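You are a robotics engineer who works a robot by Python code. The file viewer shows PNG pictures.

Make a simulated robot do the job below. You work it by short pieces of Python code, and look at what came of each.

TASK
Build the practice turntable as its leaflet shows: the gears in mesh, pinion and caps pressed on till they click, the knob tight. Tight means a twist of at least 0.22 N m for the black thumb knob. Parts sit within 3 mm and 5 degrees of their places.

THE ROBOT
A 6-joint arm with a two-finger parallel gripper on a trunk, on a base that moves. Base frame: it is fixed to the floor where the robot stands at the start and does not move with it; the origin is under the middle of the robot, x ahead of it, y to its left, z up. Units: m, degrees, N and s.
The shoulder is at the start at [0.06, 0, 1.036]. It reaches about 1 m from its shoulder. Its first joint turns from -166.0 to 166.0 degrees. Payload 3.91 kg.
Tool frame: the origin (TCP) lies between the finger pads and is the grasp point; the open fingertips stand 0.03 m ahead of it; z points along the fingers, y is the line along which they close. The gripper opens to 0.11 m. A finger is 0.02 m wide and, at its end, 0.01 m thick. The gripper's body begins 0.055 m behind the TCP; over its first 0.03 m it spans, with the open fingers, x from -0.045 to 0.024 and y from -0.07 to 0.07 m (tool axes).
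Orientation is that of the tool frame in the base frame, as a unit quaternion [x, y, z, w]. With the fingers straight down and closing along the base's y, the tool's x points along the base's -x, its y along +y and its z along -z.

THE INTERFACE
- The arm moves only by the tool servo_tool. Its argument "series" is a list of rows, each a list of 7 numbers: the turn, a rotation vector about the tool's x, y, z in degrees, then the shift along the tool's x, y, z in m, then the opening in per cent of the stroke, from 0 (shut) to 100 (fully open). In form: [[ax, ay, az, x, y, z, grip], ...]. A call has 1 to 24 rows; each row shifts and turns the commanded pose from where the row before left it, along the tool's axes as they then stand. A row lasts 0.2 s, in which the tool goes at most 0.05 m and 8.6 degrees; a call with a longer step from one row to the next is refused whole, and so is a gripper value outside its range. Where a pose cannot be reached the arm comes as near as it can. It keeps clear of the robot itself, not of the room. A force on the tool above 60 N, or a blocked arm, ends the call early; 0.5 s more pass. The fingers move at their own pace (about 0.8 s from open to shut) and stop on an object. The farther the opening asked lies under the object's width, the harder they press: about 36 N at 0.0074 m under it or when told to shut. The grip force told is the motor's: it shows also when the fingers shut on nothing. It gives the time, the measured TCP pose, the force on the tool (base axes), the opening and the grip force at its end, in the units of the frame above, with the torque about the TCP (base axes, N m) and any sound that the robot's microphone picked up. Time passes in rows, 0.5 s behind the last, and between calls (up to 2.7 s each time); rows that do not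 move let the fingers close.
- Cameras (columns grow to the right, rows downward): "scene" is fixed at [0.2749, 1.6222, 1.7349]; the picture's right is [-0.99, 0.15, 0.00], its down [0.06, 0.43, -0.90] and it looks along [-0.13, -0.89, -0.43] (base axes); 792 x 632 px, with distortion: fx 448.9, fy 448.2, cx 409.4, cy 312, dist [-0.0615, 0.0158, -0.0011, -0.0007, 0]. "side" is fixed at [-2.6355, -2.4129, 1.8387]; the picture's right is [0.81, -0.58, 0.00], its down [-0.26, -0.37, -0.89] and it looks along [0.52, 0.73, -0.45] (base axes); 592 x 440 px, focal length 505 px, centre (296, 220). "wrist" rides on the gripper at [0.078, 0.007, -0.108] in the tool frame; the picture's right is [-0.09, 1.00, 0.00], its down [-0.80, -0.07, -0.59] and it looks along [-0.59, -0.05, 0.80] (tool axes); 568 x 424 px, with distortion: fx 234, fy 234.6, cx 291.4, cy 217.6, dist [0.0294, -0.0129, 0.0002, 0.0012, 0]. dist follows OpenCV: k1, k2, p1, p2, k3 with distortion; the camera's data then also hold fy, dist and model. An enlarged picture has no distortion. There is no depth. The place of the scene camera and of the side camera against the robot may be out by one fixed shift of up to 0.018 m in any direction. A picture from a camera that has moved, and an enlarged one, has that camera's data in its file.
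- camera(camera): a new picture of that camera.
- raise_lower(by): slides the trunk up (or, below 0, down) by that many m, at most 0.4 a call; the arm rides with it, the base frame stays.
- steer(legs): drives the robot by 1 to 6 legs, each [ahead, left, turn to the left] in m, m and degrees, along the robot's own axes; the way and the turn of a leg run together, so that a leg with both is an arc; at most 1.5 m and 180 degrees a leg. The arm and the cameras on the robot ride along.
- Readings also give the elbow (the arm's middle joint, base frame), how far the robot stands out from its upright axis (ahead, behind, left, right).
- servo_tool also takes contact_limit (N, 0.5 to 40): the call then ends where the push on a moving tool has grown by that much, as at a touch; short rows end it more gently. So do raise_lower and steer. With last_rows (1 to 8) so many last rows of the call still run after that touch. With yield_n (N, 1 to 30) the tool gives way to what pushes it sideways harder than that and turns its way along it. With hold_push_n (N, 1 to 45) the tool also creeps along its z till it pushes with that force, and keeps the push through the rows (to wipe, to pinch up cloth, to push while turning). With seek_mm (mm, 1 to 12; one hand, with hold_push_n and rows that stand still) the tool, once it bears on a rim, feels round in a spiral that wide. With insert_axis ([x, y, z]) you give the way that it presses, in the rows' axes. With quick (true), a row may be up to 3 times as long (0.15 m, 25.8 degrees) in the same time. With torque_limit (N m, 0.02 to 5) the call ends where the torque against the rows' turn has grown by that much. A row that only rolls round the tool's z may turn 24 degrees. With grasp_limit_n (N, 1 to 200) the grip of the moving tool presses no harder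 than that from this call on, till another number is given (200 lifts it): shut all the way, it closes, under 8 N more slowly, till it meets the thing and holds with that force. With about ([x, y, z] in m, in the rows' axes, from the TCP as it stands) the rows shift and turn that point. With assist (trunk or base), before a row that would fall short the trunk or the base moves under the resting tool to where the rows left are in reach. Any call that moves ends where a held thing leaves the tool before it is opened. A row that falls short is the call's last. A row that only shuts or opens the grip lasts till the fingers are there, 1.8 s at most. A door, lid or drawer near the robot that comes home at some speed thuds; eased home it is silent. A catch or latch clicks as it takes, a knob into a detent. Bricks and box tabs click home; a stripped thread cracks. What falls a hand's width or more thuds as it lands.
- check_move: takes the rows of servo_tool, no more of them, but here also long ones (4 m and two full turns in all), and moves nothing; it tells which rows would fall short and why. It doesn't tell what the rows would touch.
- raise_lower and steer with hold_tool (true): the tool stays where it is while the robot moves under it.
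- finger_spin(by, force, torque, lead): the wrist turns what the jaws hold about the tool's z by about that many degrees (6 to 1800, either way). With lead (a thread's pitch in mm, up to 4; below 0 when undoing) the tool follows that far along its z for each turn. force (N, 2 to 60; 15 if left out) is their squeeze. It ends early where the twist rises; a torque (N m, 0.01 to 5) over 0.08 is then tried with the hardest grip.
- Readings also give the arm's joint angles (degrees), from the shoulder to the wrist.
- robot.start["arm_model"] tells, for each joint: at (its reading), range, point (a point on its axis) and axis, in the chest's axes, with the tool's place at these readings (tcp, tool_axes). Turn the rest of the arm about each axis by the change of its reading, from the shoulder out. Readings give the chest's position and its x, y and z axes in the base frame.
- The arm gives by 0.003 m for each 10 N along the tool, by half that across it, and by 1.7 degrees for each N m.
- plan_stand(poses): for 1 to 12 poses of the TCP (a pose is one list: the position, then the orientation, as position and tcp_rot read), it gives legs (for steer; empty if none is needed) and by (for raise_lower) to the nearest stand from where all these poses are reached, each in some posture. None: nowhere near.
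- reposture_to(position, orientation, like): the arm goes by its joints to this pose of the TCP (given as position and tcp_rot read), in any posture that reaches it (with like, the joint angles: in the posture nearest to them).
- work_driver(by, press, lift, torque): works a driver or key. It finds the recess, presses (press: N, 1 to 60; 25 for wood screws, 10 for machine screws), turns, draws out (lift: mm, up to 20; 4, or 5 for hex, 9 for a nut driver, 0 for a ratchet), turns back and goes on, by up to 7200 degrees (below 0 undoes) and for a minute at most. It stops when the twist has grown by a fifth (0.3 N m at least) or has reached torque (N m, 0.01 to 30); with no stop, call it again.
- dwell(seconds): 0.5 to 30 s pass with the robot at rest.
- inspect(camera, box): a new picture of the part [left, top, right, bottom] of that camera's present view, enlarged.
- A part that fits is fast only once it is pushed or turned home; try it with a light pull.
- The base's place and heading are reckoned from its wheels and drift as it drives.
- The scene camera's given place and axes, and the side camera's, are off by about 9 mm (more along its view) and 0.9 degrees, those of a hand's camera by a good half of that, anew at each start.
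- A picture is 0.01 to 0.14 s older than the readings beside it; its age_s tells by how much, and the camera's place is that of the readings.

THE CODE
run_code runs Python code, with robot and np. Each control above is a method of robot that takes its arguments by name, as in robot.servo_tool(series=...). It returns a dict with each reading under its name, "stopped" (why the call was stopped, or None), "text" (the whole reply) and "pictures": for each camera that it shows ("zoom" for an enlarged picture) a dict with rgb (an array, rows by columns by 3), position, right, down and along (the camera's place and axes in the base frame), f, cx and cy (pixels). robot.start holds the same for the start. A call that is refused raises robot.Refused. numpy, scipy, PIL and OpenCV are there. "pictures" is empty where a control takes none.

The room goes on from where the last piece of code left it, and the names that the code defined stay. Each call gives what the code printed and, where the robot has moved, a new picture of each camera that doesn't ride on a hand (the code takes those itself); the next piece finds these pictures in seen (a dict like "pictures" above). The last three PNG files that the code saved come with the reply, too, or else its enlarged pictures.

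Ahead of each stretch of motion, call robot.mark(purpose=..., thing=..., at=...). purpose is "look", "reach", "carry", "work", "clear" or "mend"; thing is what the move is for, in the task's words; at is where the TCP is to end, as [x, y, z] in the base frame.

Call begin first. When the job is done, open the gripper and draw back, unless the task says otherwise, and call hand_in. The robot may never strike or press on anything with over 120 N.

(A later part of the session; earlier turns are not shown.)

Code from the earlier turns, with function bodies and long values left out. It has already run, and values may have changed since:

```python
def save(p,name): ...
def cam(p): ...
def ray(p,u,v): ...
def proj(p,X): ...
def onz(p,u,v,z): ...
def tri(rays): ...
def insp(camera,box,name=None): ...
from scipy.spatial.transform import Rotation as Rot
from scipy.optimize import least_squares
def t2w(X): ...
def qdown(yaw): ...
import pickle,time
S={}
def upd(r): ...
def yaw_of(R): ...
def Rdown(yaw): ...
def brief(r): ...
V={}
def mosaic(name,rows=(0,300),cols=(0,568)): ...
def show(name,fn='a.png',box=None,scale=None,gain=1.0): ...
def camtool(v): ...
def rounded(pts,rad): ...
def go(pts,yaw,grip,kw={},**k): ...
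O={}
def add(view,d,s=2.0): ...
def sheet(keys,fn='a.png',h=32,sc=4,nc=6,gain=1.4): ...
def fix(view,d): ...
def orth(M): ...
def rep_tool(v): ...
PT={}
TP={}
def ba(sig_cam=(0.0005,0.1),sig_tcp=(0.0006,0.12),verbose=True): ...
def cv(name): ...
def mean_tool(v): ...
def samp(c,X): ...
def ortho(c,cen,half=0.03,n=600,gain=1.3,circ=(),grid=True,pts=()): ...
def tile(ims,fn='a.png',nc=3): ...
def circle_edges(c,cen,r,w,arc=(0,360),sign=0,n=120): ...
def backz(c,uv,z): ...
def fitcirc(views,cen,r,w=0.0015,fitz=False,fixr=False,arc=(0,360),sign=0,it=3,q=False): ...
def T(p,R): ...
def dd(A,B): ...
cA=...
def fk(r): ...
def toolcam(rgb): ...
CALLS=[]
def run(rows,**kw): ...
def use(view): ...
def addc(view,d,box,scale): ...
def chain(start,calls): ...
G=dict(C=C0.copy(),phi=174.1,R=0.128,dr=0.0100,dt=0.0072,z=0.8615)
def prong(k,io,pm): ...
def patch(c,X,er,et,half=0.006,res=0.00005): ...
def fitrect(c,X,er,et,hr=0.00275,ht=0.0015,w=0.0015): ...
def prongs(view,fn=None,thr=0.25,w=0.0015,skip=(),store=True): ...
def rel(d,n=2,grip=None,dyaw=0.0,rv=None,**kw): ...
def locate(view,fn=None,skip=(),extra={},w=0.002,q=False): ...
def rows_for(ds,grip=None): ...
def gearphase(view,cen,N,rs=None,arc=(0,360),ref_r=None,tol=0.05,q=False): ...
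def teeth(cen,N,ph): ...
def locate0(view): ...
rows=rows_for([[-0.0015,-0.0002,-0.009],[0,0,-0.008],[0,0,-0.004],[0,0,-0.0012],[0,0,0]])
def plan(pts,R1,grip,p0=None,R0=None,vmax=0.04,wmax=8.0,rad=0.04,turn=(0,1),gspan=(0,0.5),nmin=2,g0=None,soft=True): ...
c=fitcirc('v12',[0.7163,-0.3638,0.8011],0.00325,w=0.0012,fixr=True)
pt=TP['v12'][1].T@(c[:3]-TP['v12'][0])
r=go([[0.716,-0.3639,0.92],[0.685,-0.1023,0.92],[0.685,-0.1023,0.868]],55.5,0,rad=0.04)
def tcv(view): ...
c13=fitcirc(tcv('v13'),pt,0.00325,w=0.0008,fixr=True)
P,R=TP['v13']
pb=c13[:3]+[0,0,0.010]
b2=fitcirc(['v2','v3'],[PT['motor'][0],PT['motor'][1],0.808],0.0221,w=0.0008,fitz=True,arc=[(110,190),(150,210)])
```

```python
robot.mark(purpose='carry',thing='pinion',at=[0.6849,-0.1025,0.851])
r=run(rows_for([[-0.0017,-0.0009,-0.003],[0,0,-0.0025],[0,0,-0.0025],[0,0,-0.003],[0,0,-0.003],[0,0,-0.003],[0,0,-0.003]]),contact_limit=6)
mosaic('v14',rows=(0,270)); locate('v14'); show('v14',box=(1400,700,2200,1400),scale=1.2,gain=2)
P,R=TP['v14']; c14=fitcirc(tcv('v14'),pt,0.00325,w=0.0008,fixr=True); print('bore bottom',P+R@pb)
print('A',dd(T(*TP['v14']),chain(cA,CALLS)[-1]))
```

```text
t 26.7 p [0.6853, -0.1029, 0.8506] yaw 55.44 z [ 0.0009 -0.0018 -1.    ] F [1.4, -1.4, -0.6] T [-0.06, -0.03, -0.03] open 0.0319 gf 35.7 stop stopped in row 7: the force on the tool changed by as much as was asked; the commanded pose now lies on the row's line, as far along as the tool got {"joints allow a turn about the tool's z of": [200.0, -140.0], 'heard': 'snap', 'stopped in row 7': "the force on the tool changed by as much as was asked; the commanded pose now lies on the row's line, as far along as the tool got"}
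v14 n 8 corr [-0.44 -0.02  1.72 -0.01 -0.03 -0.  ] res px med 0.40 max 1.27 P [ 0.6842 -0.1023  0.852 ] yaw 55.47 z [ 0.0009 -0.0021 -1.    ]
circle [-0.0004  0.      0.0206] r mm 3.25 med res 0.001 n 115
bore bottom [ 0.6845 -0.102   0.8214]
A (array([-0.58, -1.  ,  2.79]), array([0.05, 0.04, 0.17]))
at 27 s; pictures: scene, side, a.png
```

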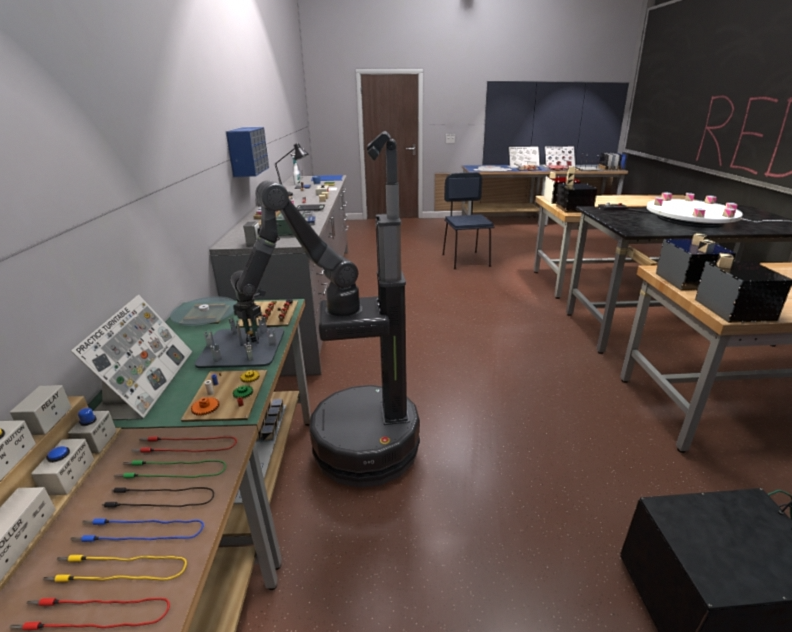

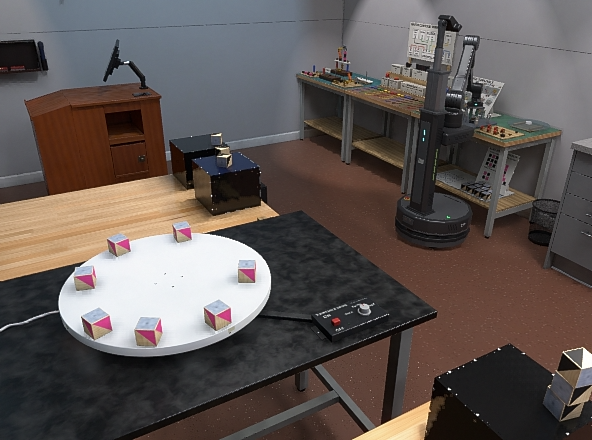

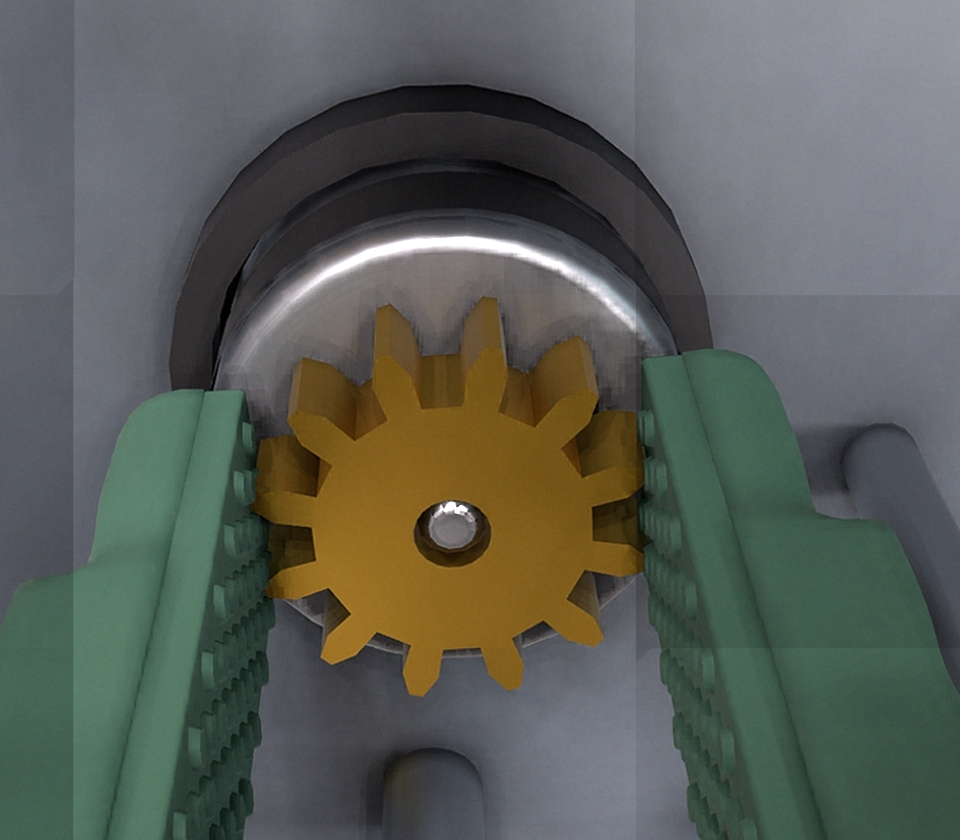

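```python
robot.mark(purpose='work',thing='pinion',at=[0.6845,-0.1023,0.850])
r=run(rows_for([[0.0002,0,-0.002],[0,0,-0.002],[0,0,-0.002],[0,0,-0.002]]),contact_limit=14)
mosaic('v15',rows=(0,270)); locate('v15'); show('v15',box=(1400,700,2200,1400),scale=1.2,gain=2)
P,R=TP['v15']; c15=fitcirc(tcv('v15'),pt,0.00325,w=0.0008,fixr=True); print('bore bottom',P+R@pb)
```

```text
t 28.0 p [0.6858, -0.1028, 0.8505] yaw 55.44 z [-0.0026 -0.0036 -1.    ] F [-1.8, -0.8, 2.3] T [-0.06, 0.05, 0.03] open 0.0319 gf 36.3 stop stopped in row 4: the force on the tool changed by as much as was asked; the commanded pose now lies on the row's line, as far along as the tool got {"joints allow a turn about the tool's z of": [200.0, -140.0], 'stopped in row 4': "the force on the tool changed by as much as was asked; the commanded pose now lies on the row's line, as far along as the tool got"}
v15 n 8 corr [-0.89 -0.26  0.66 -0.02 -0.04 -0.  ] res px med 0.26 max 1.41 P [ 0.6847 -0.1023  0.852 ] yaw 55.49 z [-0.0008 -0.0028 -1.    ]
circle [-0.0004  0.      0.0206] r mm 3.25 med res 0.004 n 115
bore bottom [ 0.6849 -0.102   0.8214]
at 28 s; pictures: scene, side, a.png
```

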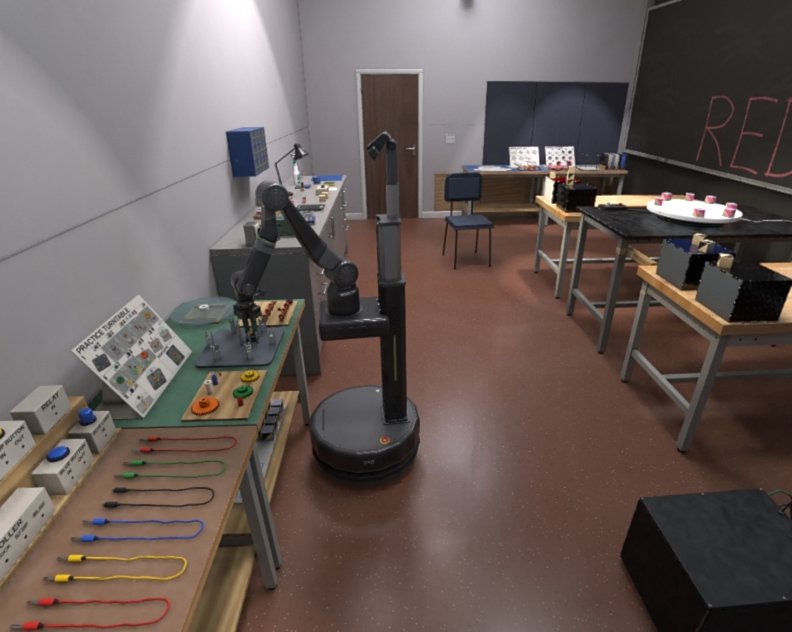

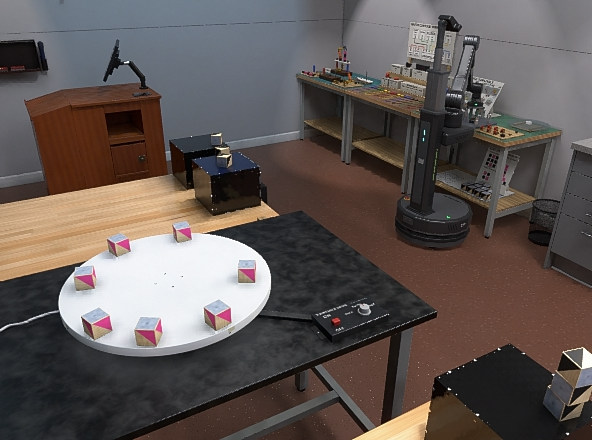

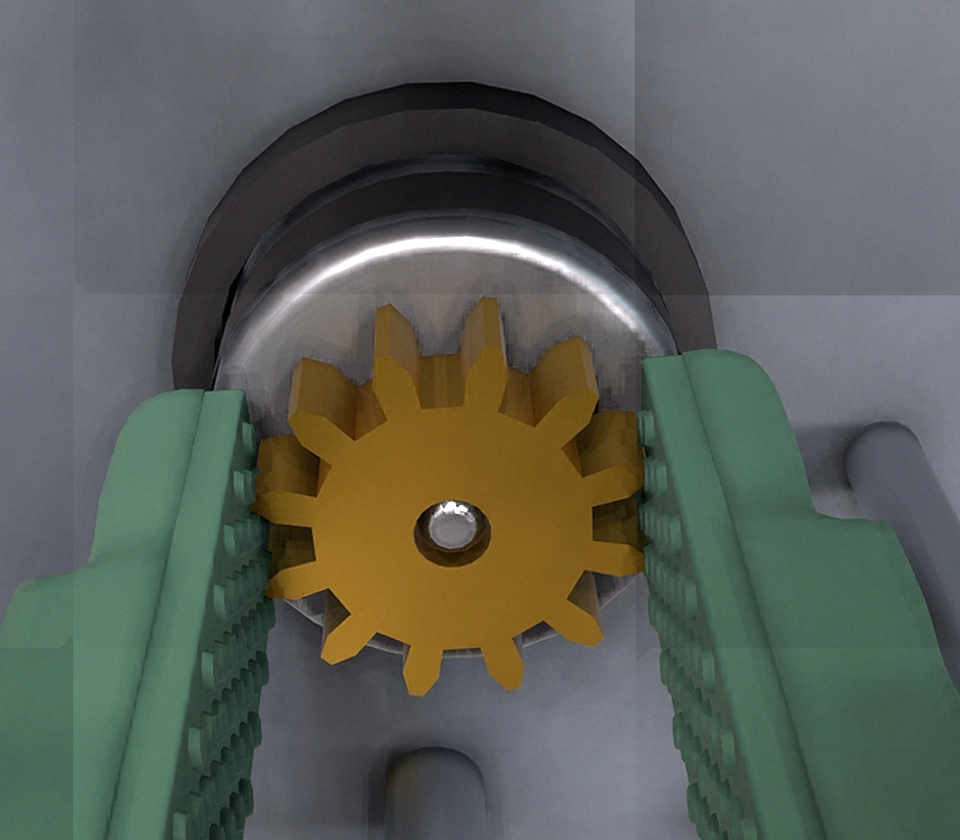

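```python
robot.mark(purpose='work',thing='pinion',at=[0.6847,-0.1023,0.854])
r=run(rows_for([[0,0,0.0015],[0,0,0.0015]]),contact_limit=6)
mosaic('v16',rows=(0,270)); locate('v16'); show('v16',box=(1400,700,2200,1400),scale=1.2,gain=2)
```

```text
t 28.8 p [0.685, -0.1022, 0.8529] yaw 55.44 z [ 0.0001 -0.0045 -1.    ] F [-0.1, -2.2, -2.3] T [-0.13, -0.05, -0.02] open 0.0319 gf 36.4 stop None {"joints allow a turn about the tool's z of": [200.0, -140.0]}
v16 n 8 corr [-0.37  0.11  0.54  0.01  0.02  0.02] res px med 0.39 max 1.05 P [ 0.6849 -0.1022  0.854 ] yaw 55.43 z [-0.0012 -0.005  -1.    ]
at 29 s; pictures: scene, side, a.png
```

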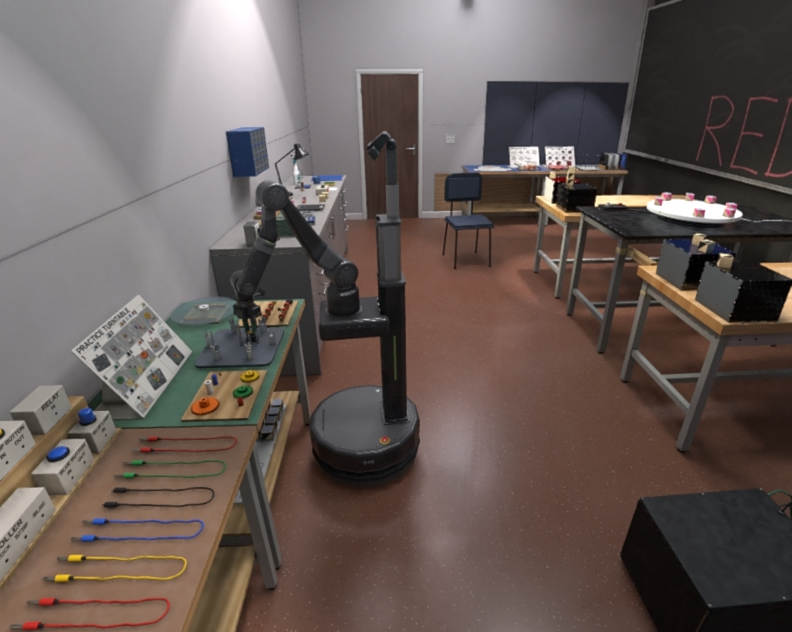

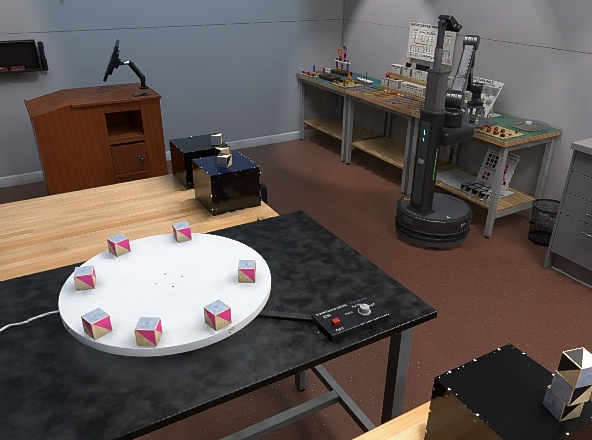

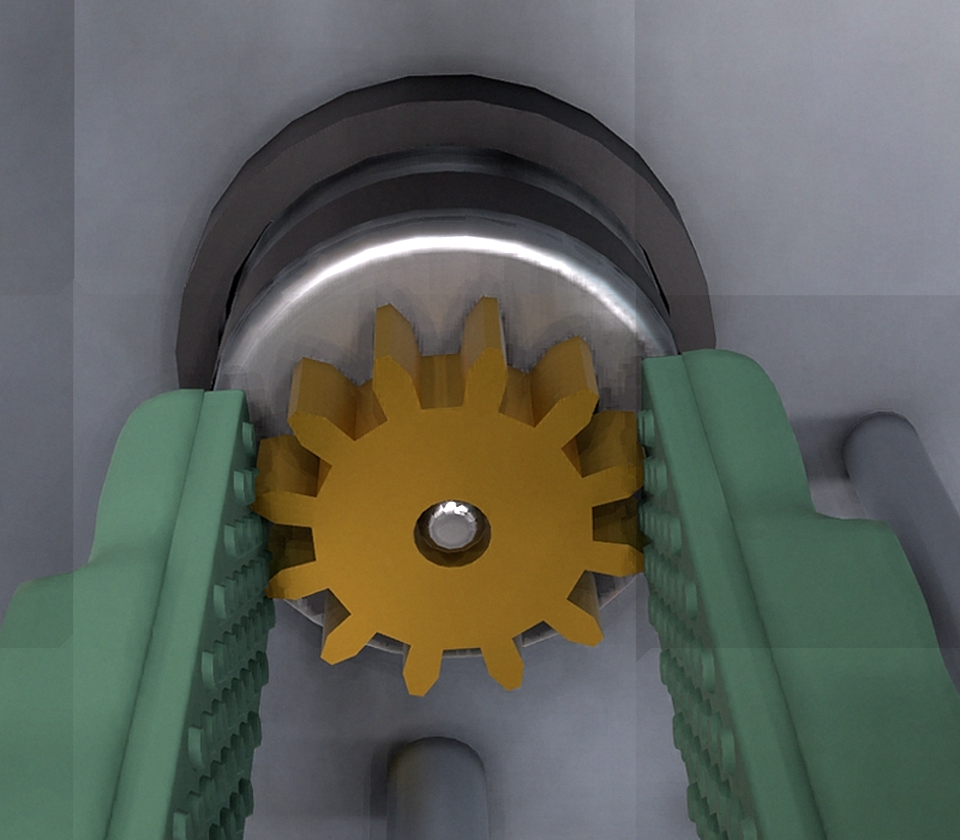

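```python
robot.mark(purpose='clear',thing='pinion',at=[0.685,-0.1023,0.90])
run(rows_for([[0,0,-0.0015],[0,0,-0.0012]])+[[0,0,0,0,0,0,38]])
S['p']=np.array([0.6849,-0.1022,0.8515]); S['R']=orth(TP['v16'][1]+Rdown(55.45))
robot.mark(purpose='reach',thing='white spacer',at=[0.76,0.25,0.925])
r=go([[0.6849,-0.1022,0.96],[0.72,0.15,0.96],[0.745,0.245,0.935]],25,33,rad=0.05,turn=(0.2,0.9),gspan=(0.3,1))
mosaic('v17'); locate0('v17'); show('v17')
```

```text
t 29.9 p [0.6845, -0.1017, 0.8523] yaw 55.54 z [-0.0008 -0.0027 -1.    ] F [1.6, -0.1, 0.2] T [0.01, -0.02, 0.01] open 0.0419 gf 0.1 stop None {"joints allow a turn about the tool's z of": [200.0, -140.0]}
t 34.0 p [0.7472, 0.2448, 0.9341] yaw 24.82 z [-0.0009  0.0039 -1.    ] F [0.2, 0.3, -0.8] T [0.01, 0.01, -0.01] open 0.0363 gf 0.0 stop None {"joints allow a turn about the tool's z of": [140.0, -190.0]}
 rows 15 miss mm [ 2.2 -0.2 -0.9]
at 34 s; pictures: scene, side, a.png
```

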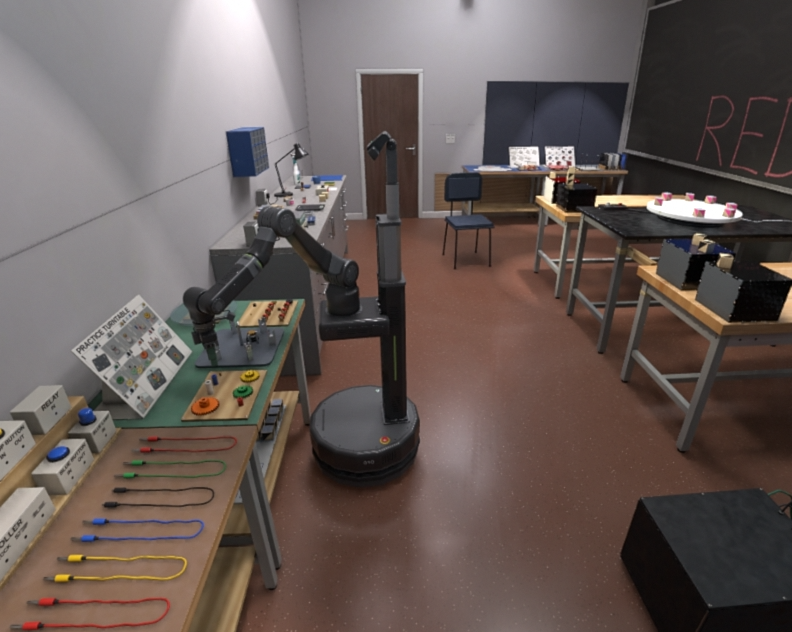

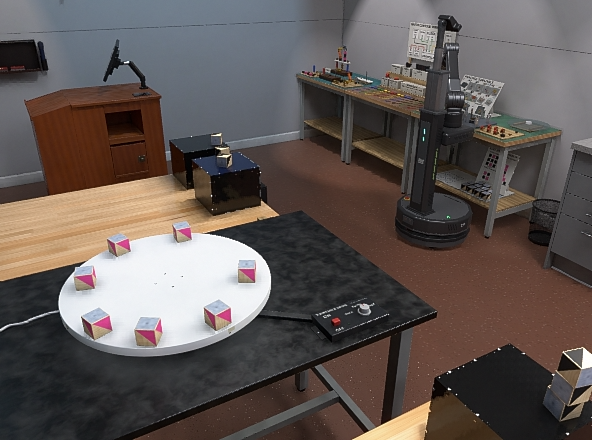

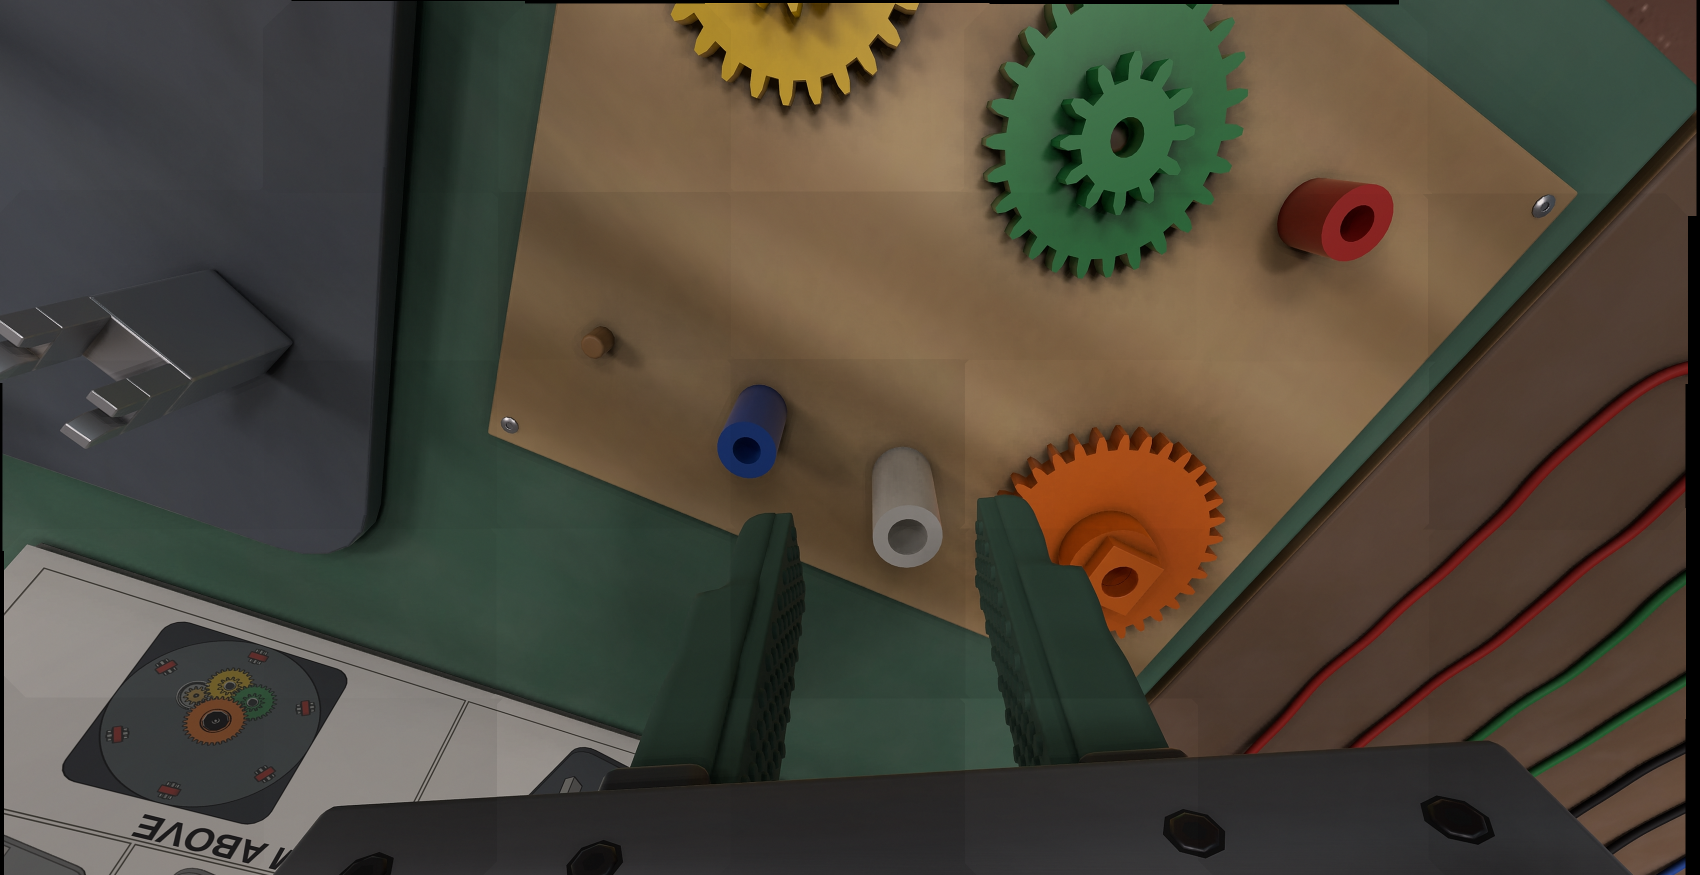

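```python
add('v17',dict(green=(1127,137),red=(1357,223),blue=(746,450),white=(907,536),orange=(1120,581),sA2=(1543,206),sA3=(509.5,424.5)))
prongs('v17',thr=0.4,w=0.003)
def refine(view,name,r,z=None,w=0.0012,**k):
    c=cv(view); z=PT[name][2] if z is None else z
    X=onz(c,*O[(view,name)],z); x=fitcirc(view,X,r,w=w,**k); O[(view,name)]=proj(c,x[:3]); return x
for n,rr in (('green',0.0044),('blue',0.0044),('white',0.0064)): refine('v17',n,rr)
refine('v17','orange',0.0064,z=0.823); refine('v17','red',0.0044,z=0.816)
refine('v1','orange',0.0064,z=0.823)
sheet([('v17','sA2'),('v17','sA3')],'b.png')
t0=time.time(); ba(); print(time.time()-t0)
```

```text
circle [0.6609 0.2801 0.8129] r mm 4.26 med res 0.002 n 120
circle [0.7694 0.2087 0.8275] r mm 4.26 med res 0.001 n 120
circle [0.7752 0.2636 0.8382] r mm 6.28 med res 0.001 n 120
circle [0.7734 0.3446 0.823 ] r mm 6.37 med res 0.038 n 120
circle [0.6563 0.348  0.816 ] r mm 4.28 med res 0.001 n 120
circle [0.7734 0.3441 0.823 ] r mm 6.33 med res 0.039 n 120
cal [-5.5587 -4.3478  6.37    0.0986 -0.1289 -0.2598  0.1192 -0.8118 -2.9358 -0.2097  0.9534 -0.0144] 
 sd [0.2654 0.1652 0.4797 0.0422 0.0902 0.038  0.1483 1.4884 2.3638 0.0463 0.1072 0.2997] 
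 rms px 0.298662062854988 fingers 1.3539005747337425
v1 vs cam [ 0.03 -0.33  0.22  0.03 -0.08 -0.07] vs tcp [ 0.25 -0.05  0.38] [ 0.1  -0.1  -0.07]
v13 vs cam [-0.06 -0.61  0.73  0.03  0.03 -0.04] vs tcp [-0.75 -0.4  -0.  ] [-0.03 -0.05  0.02]
v14 vs cam [ 0.57 -0.38  1.55  0.   -0.03 -0.04] vs tcp [-0.68  0.79  0.92] [-0.02  0.02  0.02]
v15 vs cam [-0.28 -0.79 -0.61 -0.07  0.02 -0.06] vs tcp [-0.74  0.73  0.99] [ 0.07 -0.09  0.04]
v16 vs cam [-0.23  0.49 -0.47  0.05 -0.    0.03] vs tcp [0.25 0.18 0.59] [-0.03  0.09 -0.01]
v17 vs cam [-0.46  0.24 -0.1  -0.06 -0.01  0.03] vs tcp [ 0.21 -0.51  0.03] [ 0.05  0.04 -0.03]
v2 vs cam [-0.61  0.84 -0.67  0.01  0.08 -0.07] vs tcp [0.18 0.51 0.58] [-0.09  0.06 -0.11]
v3 vs cam [-0.34  1.45 -0.37  0.14  0.06  0.02] vs tcp [ 0.46 -0.03  0.32] [ 0.01 -0.03 -0.01]
v4 vs cam [ 1.24  0.16 -0.84 -0.06  0.08 -0.06] vs tcp [ 0.73 -0.68  0.08] [ 0.07  0.07 -0.16]
v5 vs cam [-0.24 -0.12  0.05 -0.02  0.07  0.02] vs tcp [-0.25 -0.   -0.74] [ 0.01 -0.05 -0.03]
v6 vs cam [ 1.   -0.2   0.51 -0.06 -0.03  0.02] vs tcp [ 0.07 -0.06  0.21] [ 0.1  -0.04 -0.06]
v7 vs cam [-0.08 -0.66 -0.94 -0.04  0.02 -0.01] vs tcp [-0.03  0.33 -0.58] [0.11 0.04 0.08]
v8 vs cam [ 0.45 -0.76 -0.52 -0.02 -0.04  0.  ] vs tcp [-0.91  0.61 -0.18] [-0.01 -0.04  0.14]
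v9 vs cam [ 0.82  0.35 -0.24 -0.06 -0.03 -0.03] vs tcp [-0.73 -0.39  0.41] [0.07 0.06 0.1 ]
P0i+ [ 0.6037 -0.0535  0.8615] [0.19 0.22 0.46]
P0i- [ 0.6051 -0.0391  0.8614] [0.19 0.23 0.46]
P0o+ [ 0.5838 -0.0514  0.8615] [0.22 0.25 0.46]
P0o- [ 0.5852 -0.0371  0.8614] [0.22 0.26 0.46]
P1i+ [ 0.6585 -0.1582  0.8614] [0.18 0.19 0.47]
P1i- [ 0.6468 -0.1498  0.8615] [0.18 0.19 0.47]
P1o+ [ 0.6468 -0.1745  0.8614] [0.22 0.23 0.47]
P1o- [ 0.6351 -0.166   0.8614] [0.21 0.23 0.47]
P2i+ [ 0.7766 -0.163   0.8615] [0.29 0.2  0.47]
P2i- [ 0.7634 -0.1689  0.8615] [0.27 0.19 0.47]
P2o+ [ 0.7848 -0.1812  0.8614] [0.31 0.2  0.47]
P2o- [ 0.7717 -0.187   0.8614] [0.29 0.2  0.47]
P4o+ [0.797  0.0578 0.8615] [0.34 0.34 0.47]
P4o- [0.8088 0.0493 0.8614] [0.35 0.34 0.48]
P5i+ [0.667  0.0465 0.8614] [0.25 0.3  0.47]
P5i- [0.6803 0.0524 0.8615] [0.29 0.31 0.48]
P5o+ [0.6588 0.0647 0.8614] [0.28 0.3  0.48]
P5o- [0.6722 0.0707 0.8614] [0.29 0.31 0.48]
blue [0.7695 0.2086 0.8271] [0.36 0.34 0.54]
green [0.6609 0.2801 0.8125] [0.34 0.37 0.54]
motor [ 0.7331 -0.2872  0.8253] [0.26 0.26 0.55]
orange [0.773  0.3439 0.8238] [0.54 0.57 0.81]
pinG [ 0.6782 -0.0206  0.862 ] [0.21 0.28 0.52]
pinY [ 0.6573 -0.0636  0.8506] [0.19 0.24 0.52]
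pinion [ 0.7162 -0.3636  0.8005] [0.27 0.3  0.55]
platter [ 0.9524 -0.4031  0.8291] [0.89 0.61 0.83]
ring [ 0.6854 -0.1021  0.8026] [0.2  0.24 0.58]
sA1 [0.604  0.1471 0.7907] [0.29 0.31 0.49]
sA2 [0.631  0.412  0.7908] [0.45 0.53 0.51]
sA3 [0.8041 0.1267 0.7908] [0.4  0.35 0.52]
sB1 [ 0.5547 -0.2339  0.7908] [0.32 0.33 0.49]
sB2 [ 0.7747 -0.2564  0.7908] [0.25 0.23 0.49]
sP1 [ 0.8784 -0.3121  0.7907] [0.39 0.3  0.51]
sP3 [ 1.0427 -0.3283  0.7909] [0.8  0.43 0.52]
white [0.7752 0.2635 0.8379] [0.4  0.38 0.58]
yellow [0.6513 0.1855 0.8125] [0.3  0.35 0.51]
13.22996473312378
at 34 s; pictures: b.png
```

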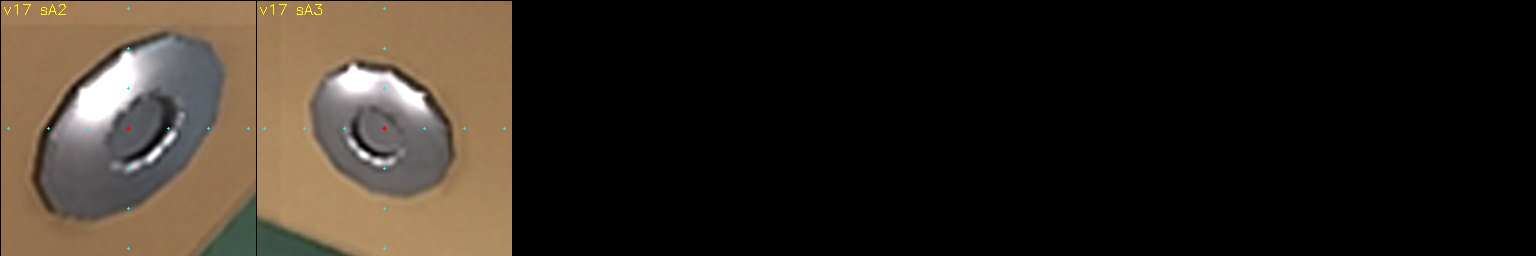

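```python
def fitG():
    ns=[(k,io,pm) for k in range(6) for io in 'io' for pm in '+-' if sum(1 for j in O if j[1]=='P%d%s%s'%(k,io,pm))>1]
    def res(x):
        G.update(C=x[:2]/1000,phi=x[2],R=x[3]/1000,dr=x[4]/1000,dt=x[5]/1000,z=x[6]/1000)
        return np.concatenate([prong(*n)[1]-PT[prong(*n)[0]] for n in ns])*1000
    s=least_squares(res,np.r_[G['C']*1000,G['phi'],G['R']*1000,G['dr']*1000,G['dt']*1000,G['z']*1000]); res(s.x); print(G,'max res mm',np.abs(s.fun).max())
    for k in range(6):
        for io in 'io':
            for pm in '+-':
                if (k,io,pm) not in ns: PT[prong(k,io,pm)[0]]=prong(k,io,pm)[1]
fitG(); ZT=0.7905; ZP=0.7946
o,d=ray(cv('v2'),*O[('v2','post')]); t=(G['C']-o[:2])@d[:2]/(d[:2]@d[:2]); print('post top',o+t*d); PT['post']=np.r_[G['C'],(o+t*d)[2]]
for n,rr in (('white',0.011),('blue',0.009)): fitcirc('v17',PT[n],rr,w=0.002)
red=onz(cv('v17'),*O[('v17','red')],0.8165); fitcirc('v17',red,0.009,w=0.002)
use('v17'); W=PT['white']
robot.mark(purpose='reach',thing='white spacer',at=[W[0],W[1],0.8573])
r=go([[W[0],W[1],0.895],[W[0],W[1],0.8578]],25,33,rad=0.03,vmax=0.025)
mosaic('v18',rows=(110,250),cols=(210,390)); locate0('v18')
c=fitcirc('v18',W,0.00625,w=0.002,fixr=True); wt=TP['v18'][1].T@(c[:3]-TP['v18'][0]); print('in tool',wt,TP['v18'][0])
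show('v18',box=(1400,800,2200,1400),scale=1.0,gain=1.5)
```

```text
{'C': array([ 0.7219, -0.0583]), 'phi': np.float64(174.12858164808463), 'R': np.float64(0.12805142852963647), 'dr': np.float64(0.010008975425214823), 'dt': np.float64(0.00724228077951102), 'z': np.float64(0.861444751123162)} max res mm 0.2381841871162138
post top [ 0.7219 -0.0584  0.9091]
circle [0.7752 0.2635 0.8379] r mm 11.01 med res 0.022 n 105
circle [0.7694 0.2086 0.8271] r mm 8.98 med res 0.021 n 119
circle [0.6564 0.3475 0.8165] r mm 8.97 med res 0.020 n 120
t 35.7 p [0.7744, 0.2619, 0.8588] yaw 24.82 z [ 0.0039  0.0009 -1.    ] F [-0.3, 0.2, 0.2] T [0.03, 0.01, -0.04] open 0.0363 gf 0.0 stop None {"joints allow a turn about the tool's z of": [140.0, -190.0]}
 rows 7 miss mm [-0.8 -1.6  1. ]
circle [0.7751 0.2627 0.8379] r mm 6.25 med res 0.022 n 120
in tool [-0.0003  0.0009  0.0201] [0.7751 0.2617 0.858 ]
at 36 s; pictures: scene, side, a.png
```

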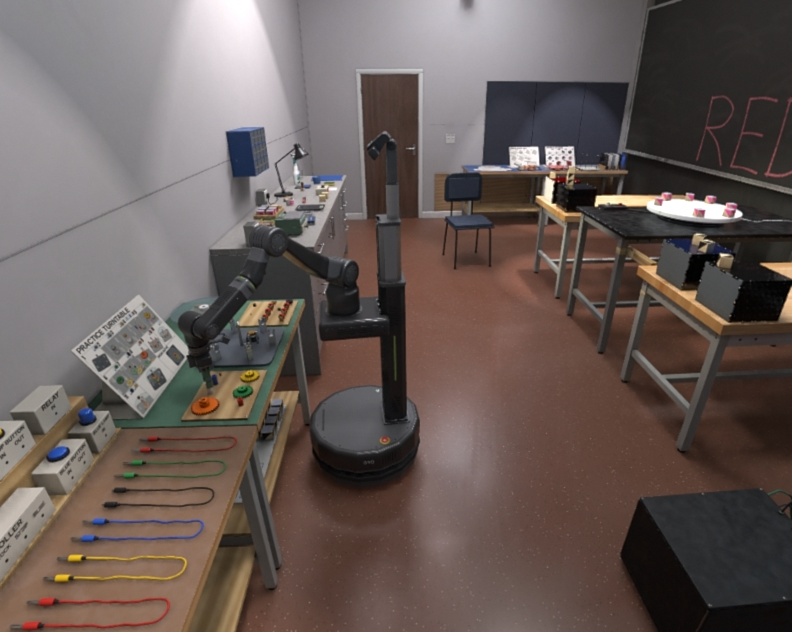

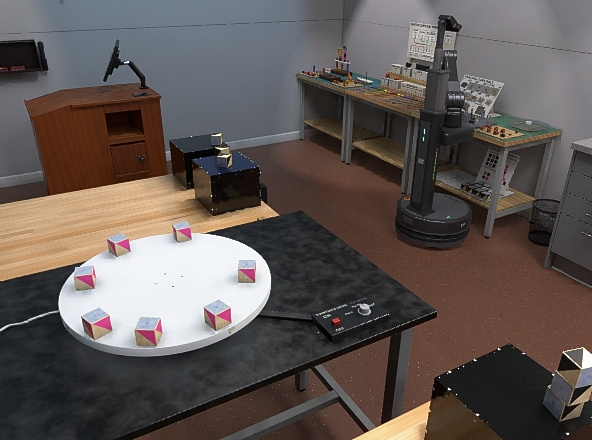

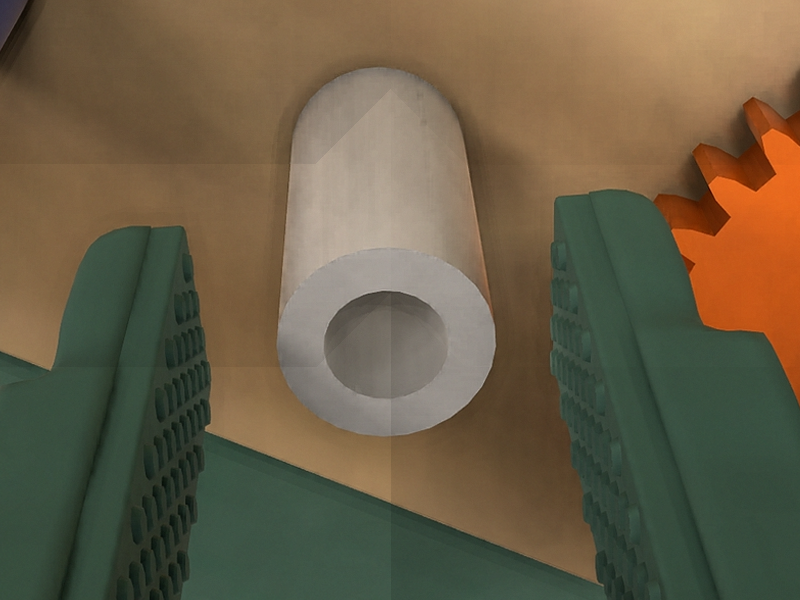

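```python
def close(d=(0,0,0),g=0):
    rows=[[0,0,0,float(d[0]),float(d[1]),float(d[2]),S['g']]] if np.linalg.norm(d)>0.0004 else []
    return run(rows+[[0,0,0,0,0,0,g]])
def held(view,guess,r_in,r_out,L,w=0.0012):
    """top centre and bottom centre of a held upright tube, in the tool frame"""
    c=tcv(view)
    a=fitcirc(c,guess,r_in,w=w,fixr=True,q=True); a2=fitcirc(c,a[:3],r_in,w=0.0005,q=True)
    b=fitcirc(c,a[:3]+[0,0,L],r_out,w=0.001,fixr=True,arc=(-65,65),q=True)
    print('top',np.round(a[:3]*1000,2),'r %.3f'%(a2[3]*1000),'bottom',np.round(b[:3]*1000,2),'tilt deg',np.round(np.degrees((b[:2]-a[:2])/L),2))
    return a[:3],b[:3]
r=close((-0.0003,0.0009,0.001)); assert 0.018<r['opening']<0.023
mosaic('v19',rows=(130,230),cols=(245,345)); locate0('v19')
wt,wb=held('v19',[0,0,TP['v19'][0][2]-0.8381],0.00625,0.011,0.048)
C=G['C']
robot.mark(purpose='carry',thing='white spacer',at=[C[0],C[1],0.862])
r=go([[W[0],W[1],1.0],[C[0],C[1],1.0],[C[0],C[1],0.9835]],25,0,rad=0.07)
mosaic('v20',rows=(0,270)); locate('v20','b.png'); show('v20')
wt,wb=held('v20',wt,0.00625,0.011,0.048); P,R=TP['v20']; print('bottom',P+R@wb,'top',P+R@wt,'post',PT['post'])
```

```text
t 36.6 p [0.7735, 0.2633, 0.8585] yaw 24.82 z [ 0.002   0.0004 -1.    ] F [-0.3, -0.3, 0.7] T [0.01, 0.0, 0.01] open 0.0196 gf 36.2 stop None {"joints allow a turn about the tool's z of": [140.0, -190.0]}
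top [-0.88  0.   20.43] r 6.283 bottom [-0.9  -0.24 68.43] tilt deg [-0.02 -0.29]
t 40.0 p [0.7246, -0.0573, 0.9841] yaw 25.41 z [ 0.0009 -0.0039 -1.    ] F [-0.5, 0.3, -0.2] T [-0.03, 0.02, -0.02] open 0.0196 gf 35.7 stop None {"joints allow a turn about the tool's z of": [170.0, -170.0]}
 rows 15 miss mm [2.7 1.  0.6]
v20 n 10 corr [ 0.63  0.55 -0.16  0.04 -0.   -0.08] res px med 0.55 max 1.27 P [ 0.7247 -0.0574  0.9843] yaw 25.29 z [ 0.0018 -0.0035 -1.    ]
top [-0.97  0.05 20.43] r 6.255 bottom [-0.48 -0.3  68.43] tilt deg [ 0.59 -0.42]
bottom [ 0.7254 -0.0577  0.9158] top [ 0.7256 -0.057   0.9638] post [ 0.7219 -0.0583  0.9091]
at 40 s; pictures: scene, side, b.png, a.png
```

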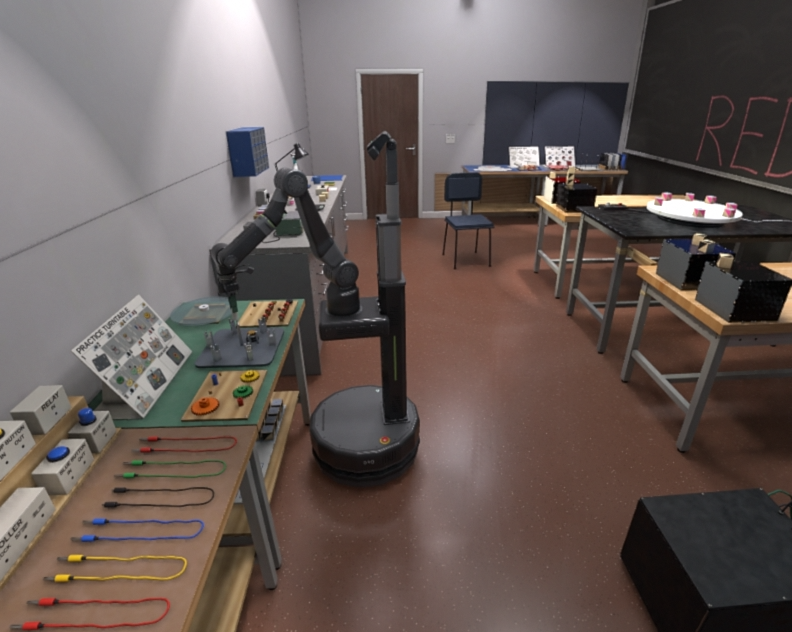

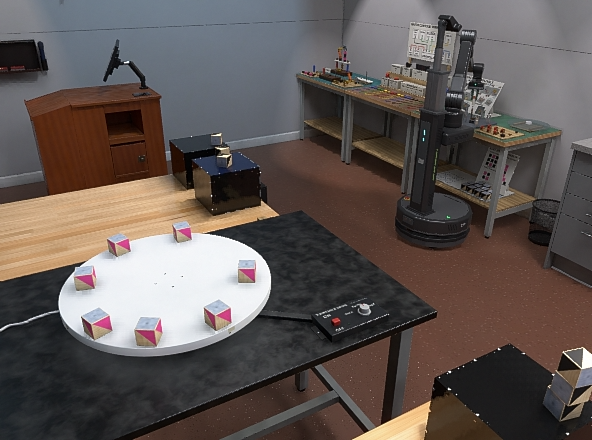

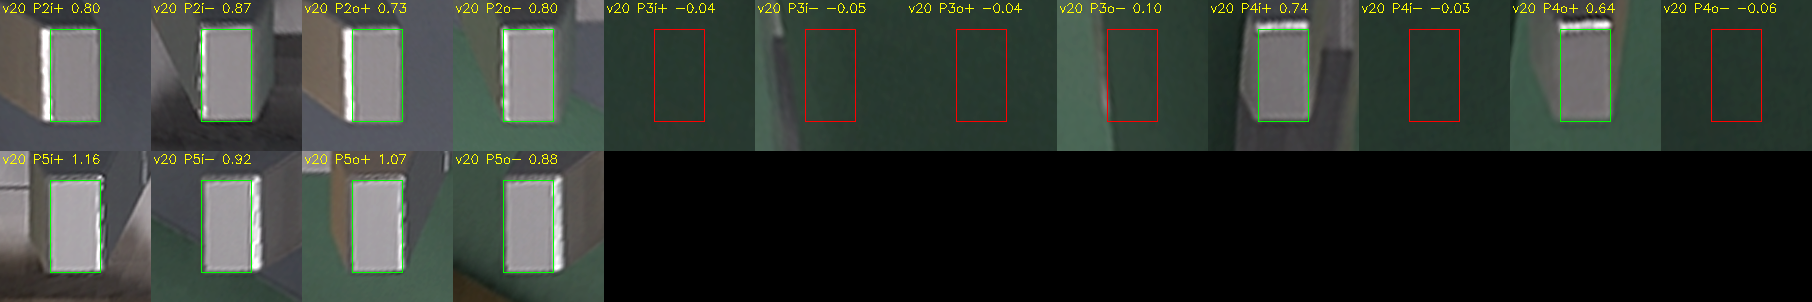

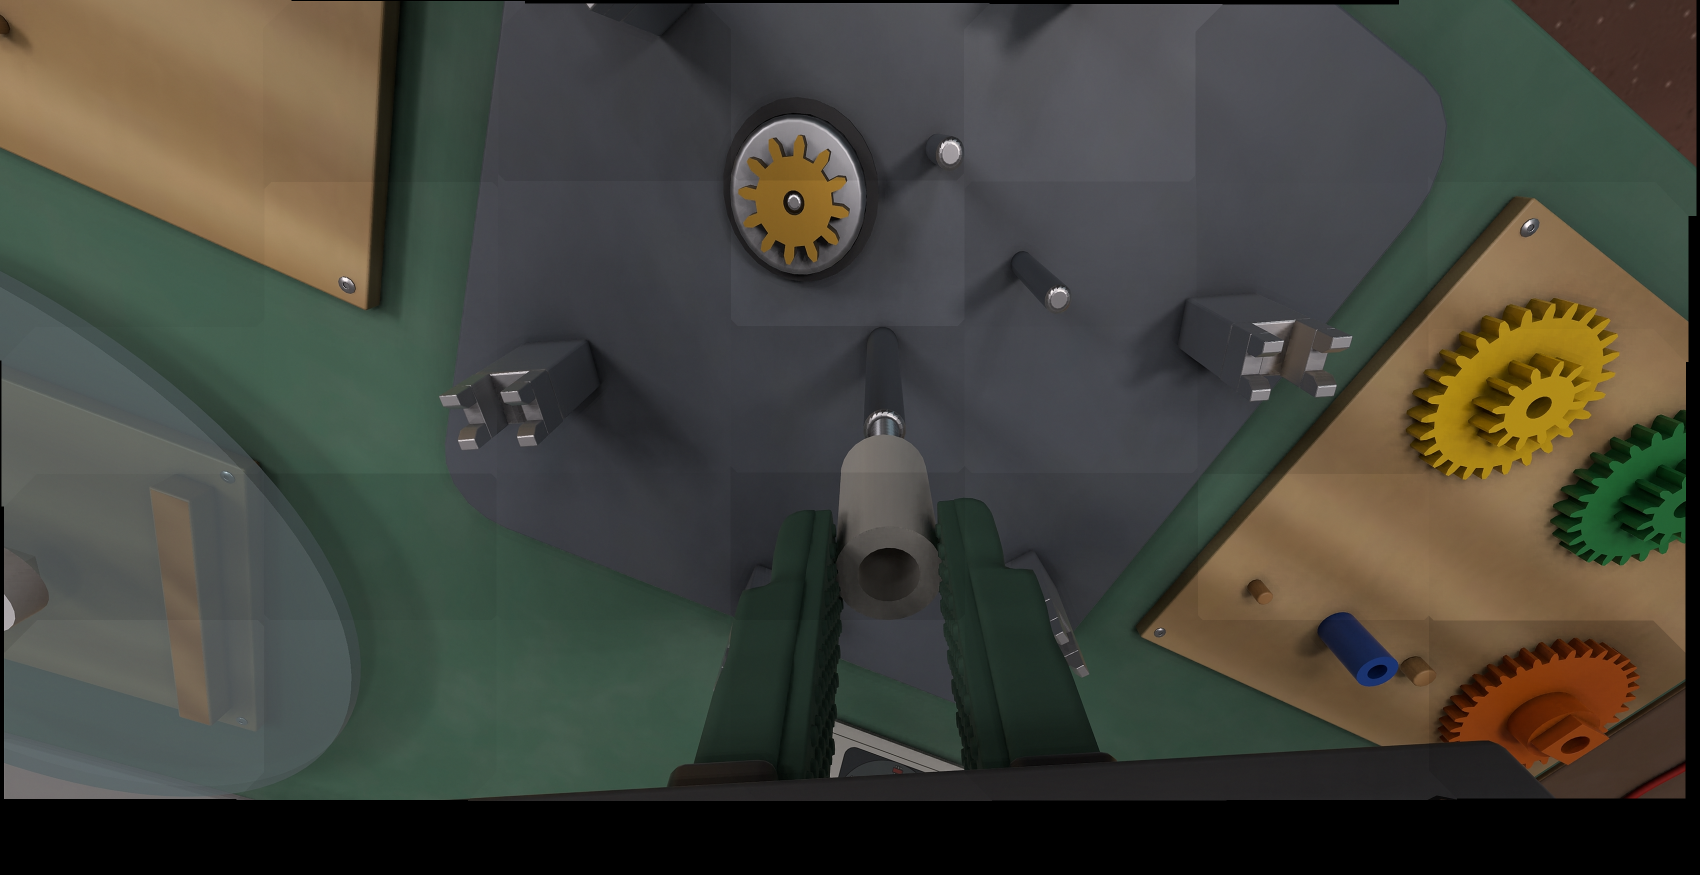

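```python
def upright(R,axis_t,frac=1.0):
    """turn R so that the tool-frame direction axis_t points straight down"""
    a=R@axis_t/np.linalg.norm(axis_t); v=np.cross(a,[0,0,-1.0]); return Rot.from_rotvec(v*frac).as_matrix()@R
def steps(poses,grip=None,**kw):
    g=S['g'] if grip is None else grip; pp,RR=S['p'],S['R']; rows=[]
    for p,R in poses:
        rows.append([float(x) for x in np.r_[np.degrees(Rot.from_matrix(RR.T@R).as_rotvec()),RR.T@(np.array(p)-pp),g]]); pp,RR=np.array(p),R
    return run(rows,**kw)
R1=upright(TP['v20'][1],wb-wt,0.8)
tp=lambda z,R=R1,b=wb,xy=C: np.array([xy[0],xy[1],z])-R@b
use('v20')
r=steps([(tp(0.913),R1),(tp(0.909),R1),(tp(0.904),R1),(tp(0.901),R1)],contact_limit=5)
mosaic('v21',rows=(0,240)); locate('v21')
wt,wb=held('v21',wt,0.00625,0.011,0.048); P,R=TP['v21']; print('bottom',P+R@wb,'top',P+R@wt,'post',PT['post'])
show('v21',box=(1400,700,2200,1400),scale=1.0,gain=1.5)
```

```text
t 41.2 p [0.7215, -0.0593, 0.9688] yaw 25.29 z [ 0.0026  0.0067 -1.    ] F [0.2, 0.1, 0.2] T [0.02, 0.02, 0.03] open 0.0196 gf 36.0 stop None {"joints allow a turn about the tool's z of": [170.0, -170.0]}
v21 n 9 corr [ 0.37 -0.05  0.12  0.02 -0.02 -0.05] res px med 0.55 max 1.18 P [ 0.7216 -0.0592  0.9694] yaw 25.30 z [ 0.0027  0.0074 -1.    ]
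top [-0.96  0.02 20.43] r 6.257 bottom [-0.54 -0.28 68.43] tilt deg [ 0.5  -0.36]
bottom [ 0.7224 -0.0587  0.901 ] top [ 0.7225 -0.0586  0.949 ] post [ 0.7219 -0.0583  0.9091]
at 41 s; pictures: scene, side, a.png
```

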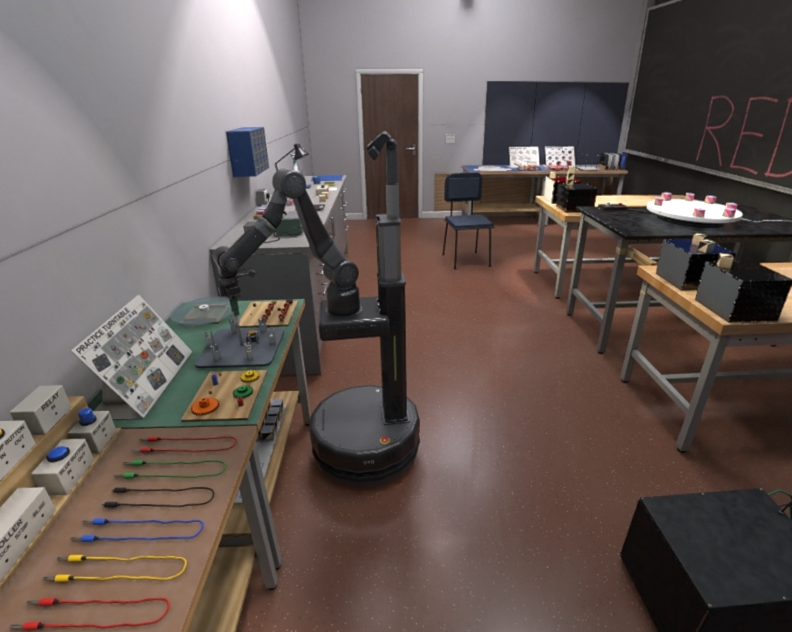

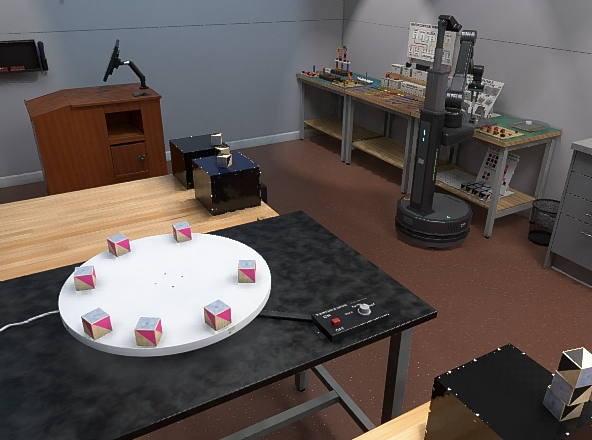

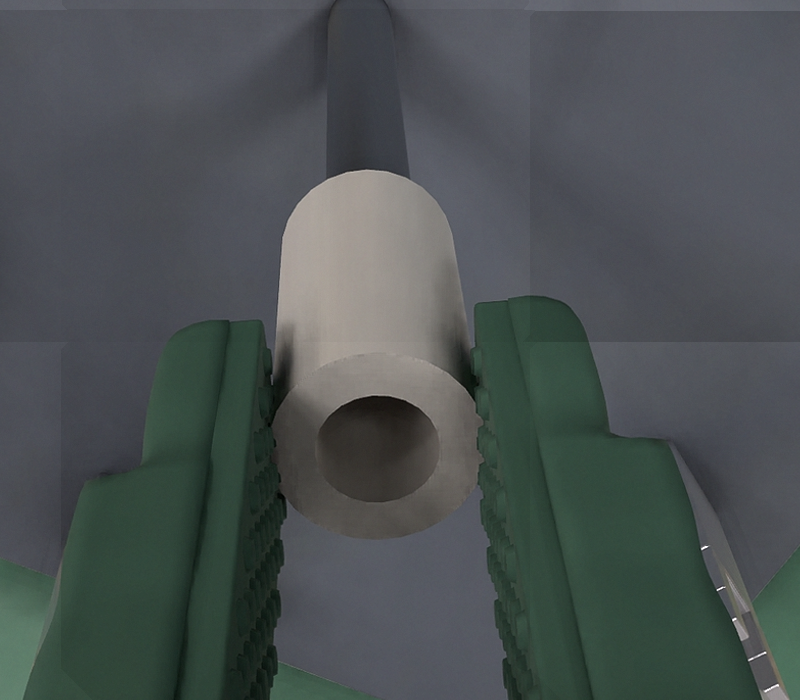

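```python
robot.mark(purpose='carry',thing='white spacer',at=[C[0],C[1],0.863])
r=run(rows_for([[-0.0005,0.0004,-0.003],[0,0,-0.004]]+[[0,0,-0.005]]*19+[[0,0,-0.003],[0,0,-0.002]]),contact_limit=8)
mosaic('v22',rows=(0,270)); locate('v22')
wt,wb=held('v22',wt,0.00625,0.011,0.048); P,R=TP['v22']; print('bottom',P+R@wb,'top',P+R@wt,'post',PT['post'])
show('v22')
```

```text
t 42.6 p [0.7205, -0.0603, 0.9601] yaw 25.29 z [ 0.0026  0.0067 -1.    ] F [0.1, 0.5, -0.1] T [0.01, -0.03, -0.02] open 0.0196 gf 36.2 stop stopped in row 4: the force on the tool changed by as much as was asked; the commanded pose now lies on the row's line, as far along as the tool got {"joints allow a turn about the tool's z of": [170.0, -170.0], 'stopped in row 4': "the force on the tool changed by as much as was asked; the commanded pose now lies on the row's line, as far along as the tool got"}
v22 n 9 corr [ 0.51  0.28  0.22  0.04 -0.01 -0.07] res px med 0.49 max 1.21 P [ 0.7203 -0.0602  0.9608] yaw 25.29 z [ 0.0029  0.0076 -1.    ]
top [-0.97  0.03 20.43] r 6.265 bottom [-0.47 -0.24 68.43] tilt deg [ 0.59 -0.32]
bottom [ 0.7211 -0.0597  0.8923] top [ 0.7213 -0.0596  0.9403] post [ 0.7219 -0.0583  0.9091]
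at 43 s; pictures: scene, side, a.png
```

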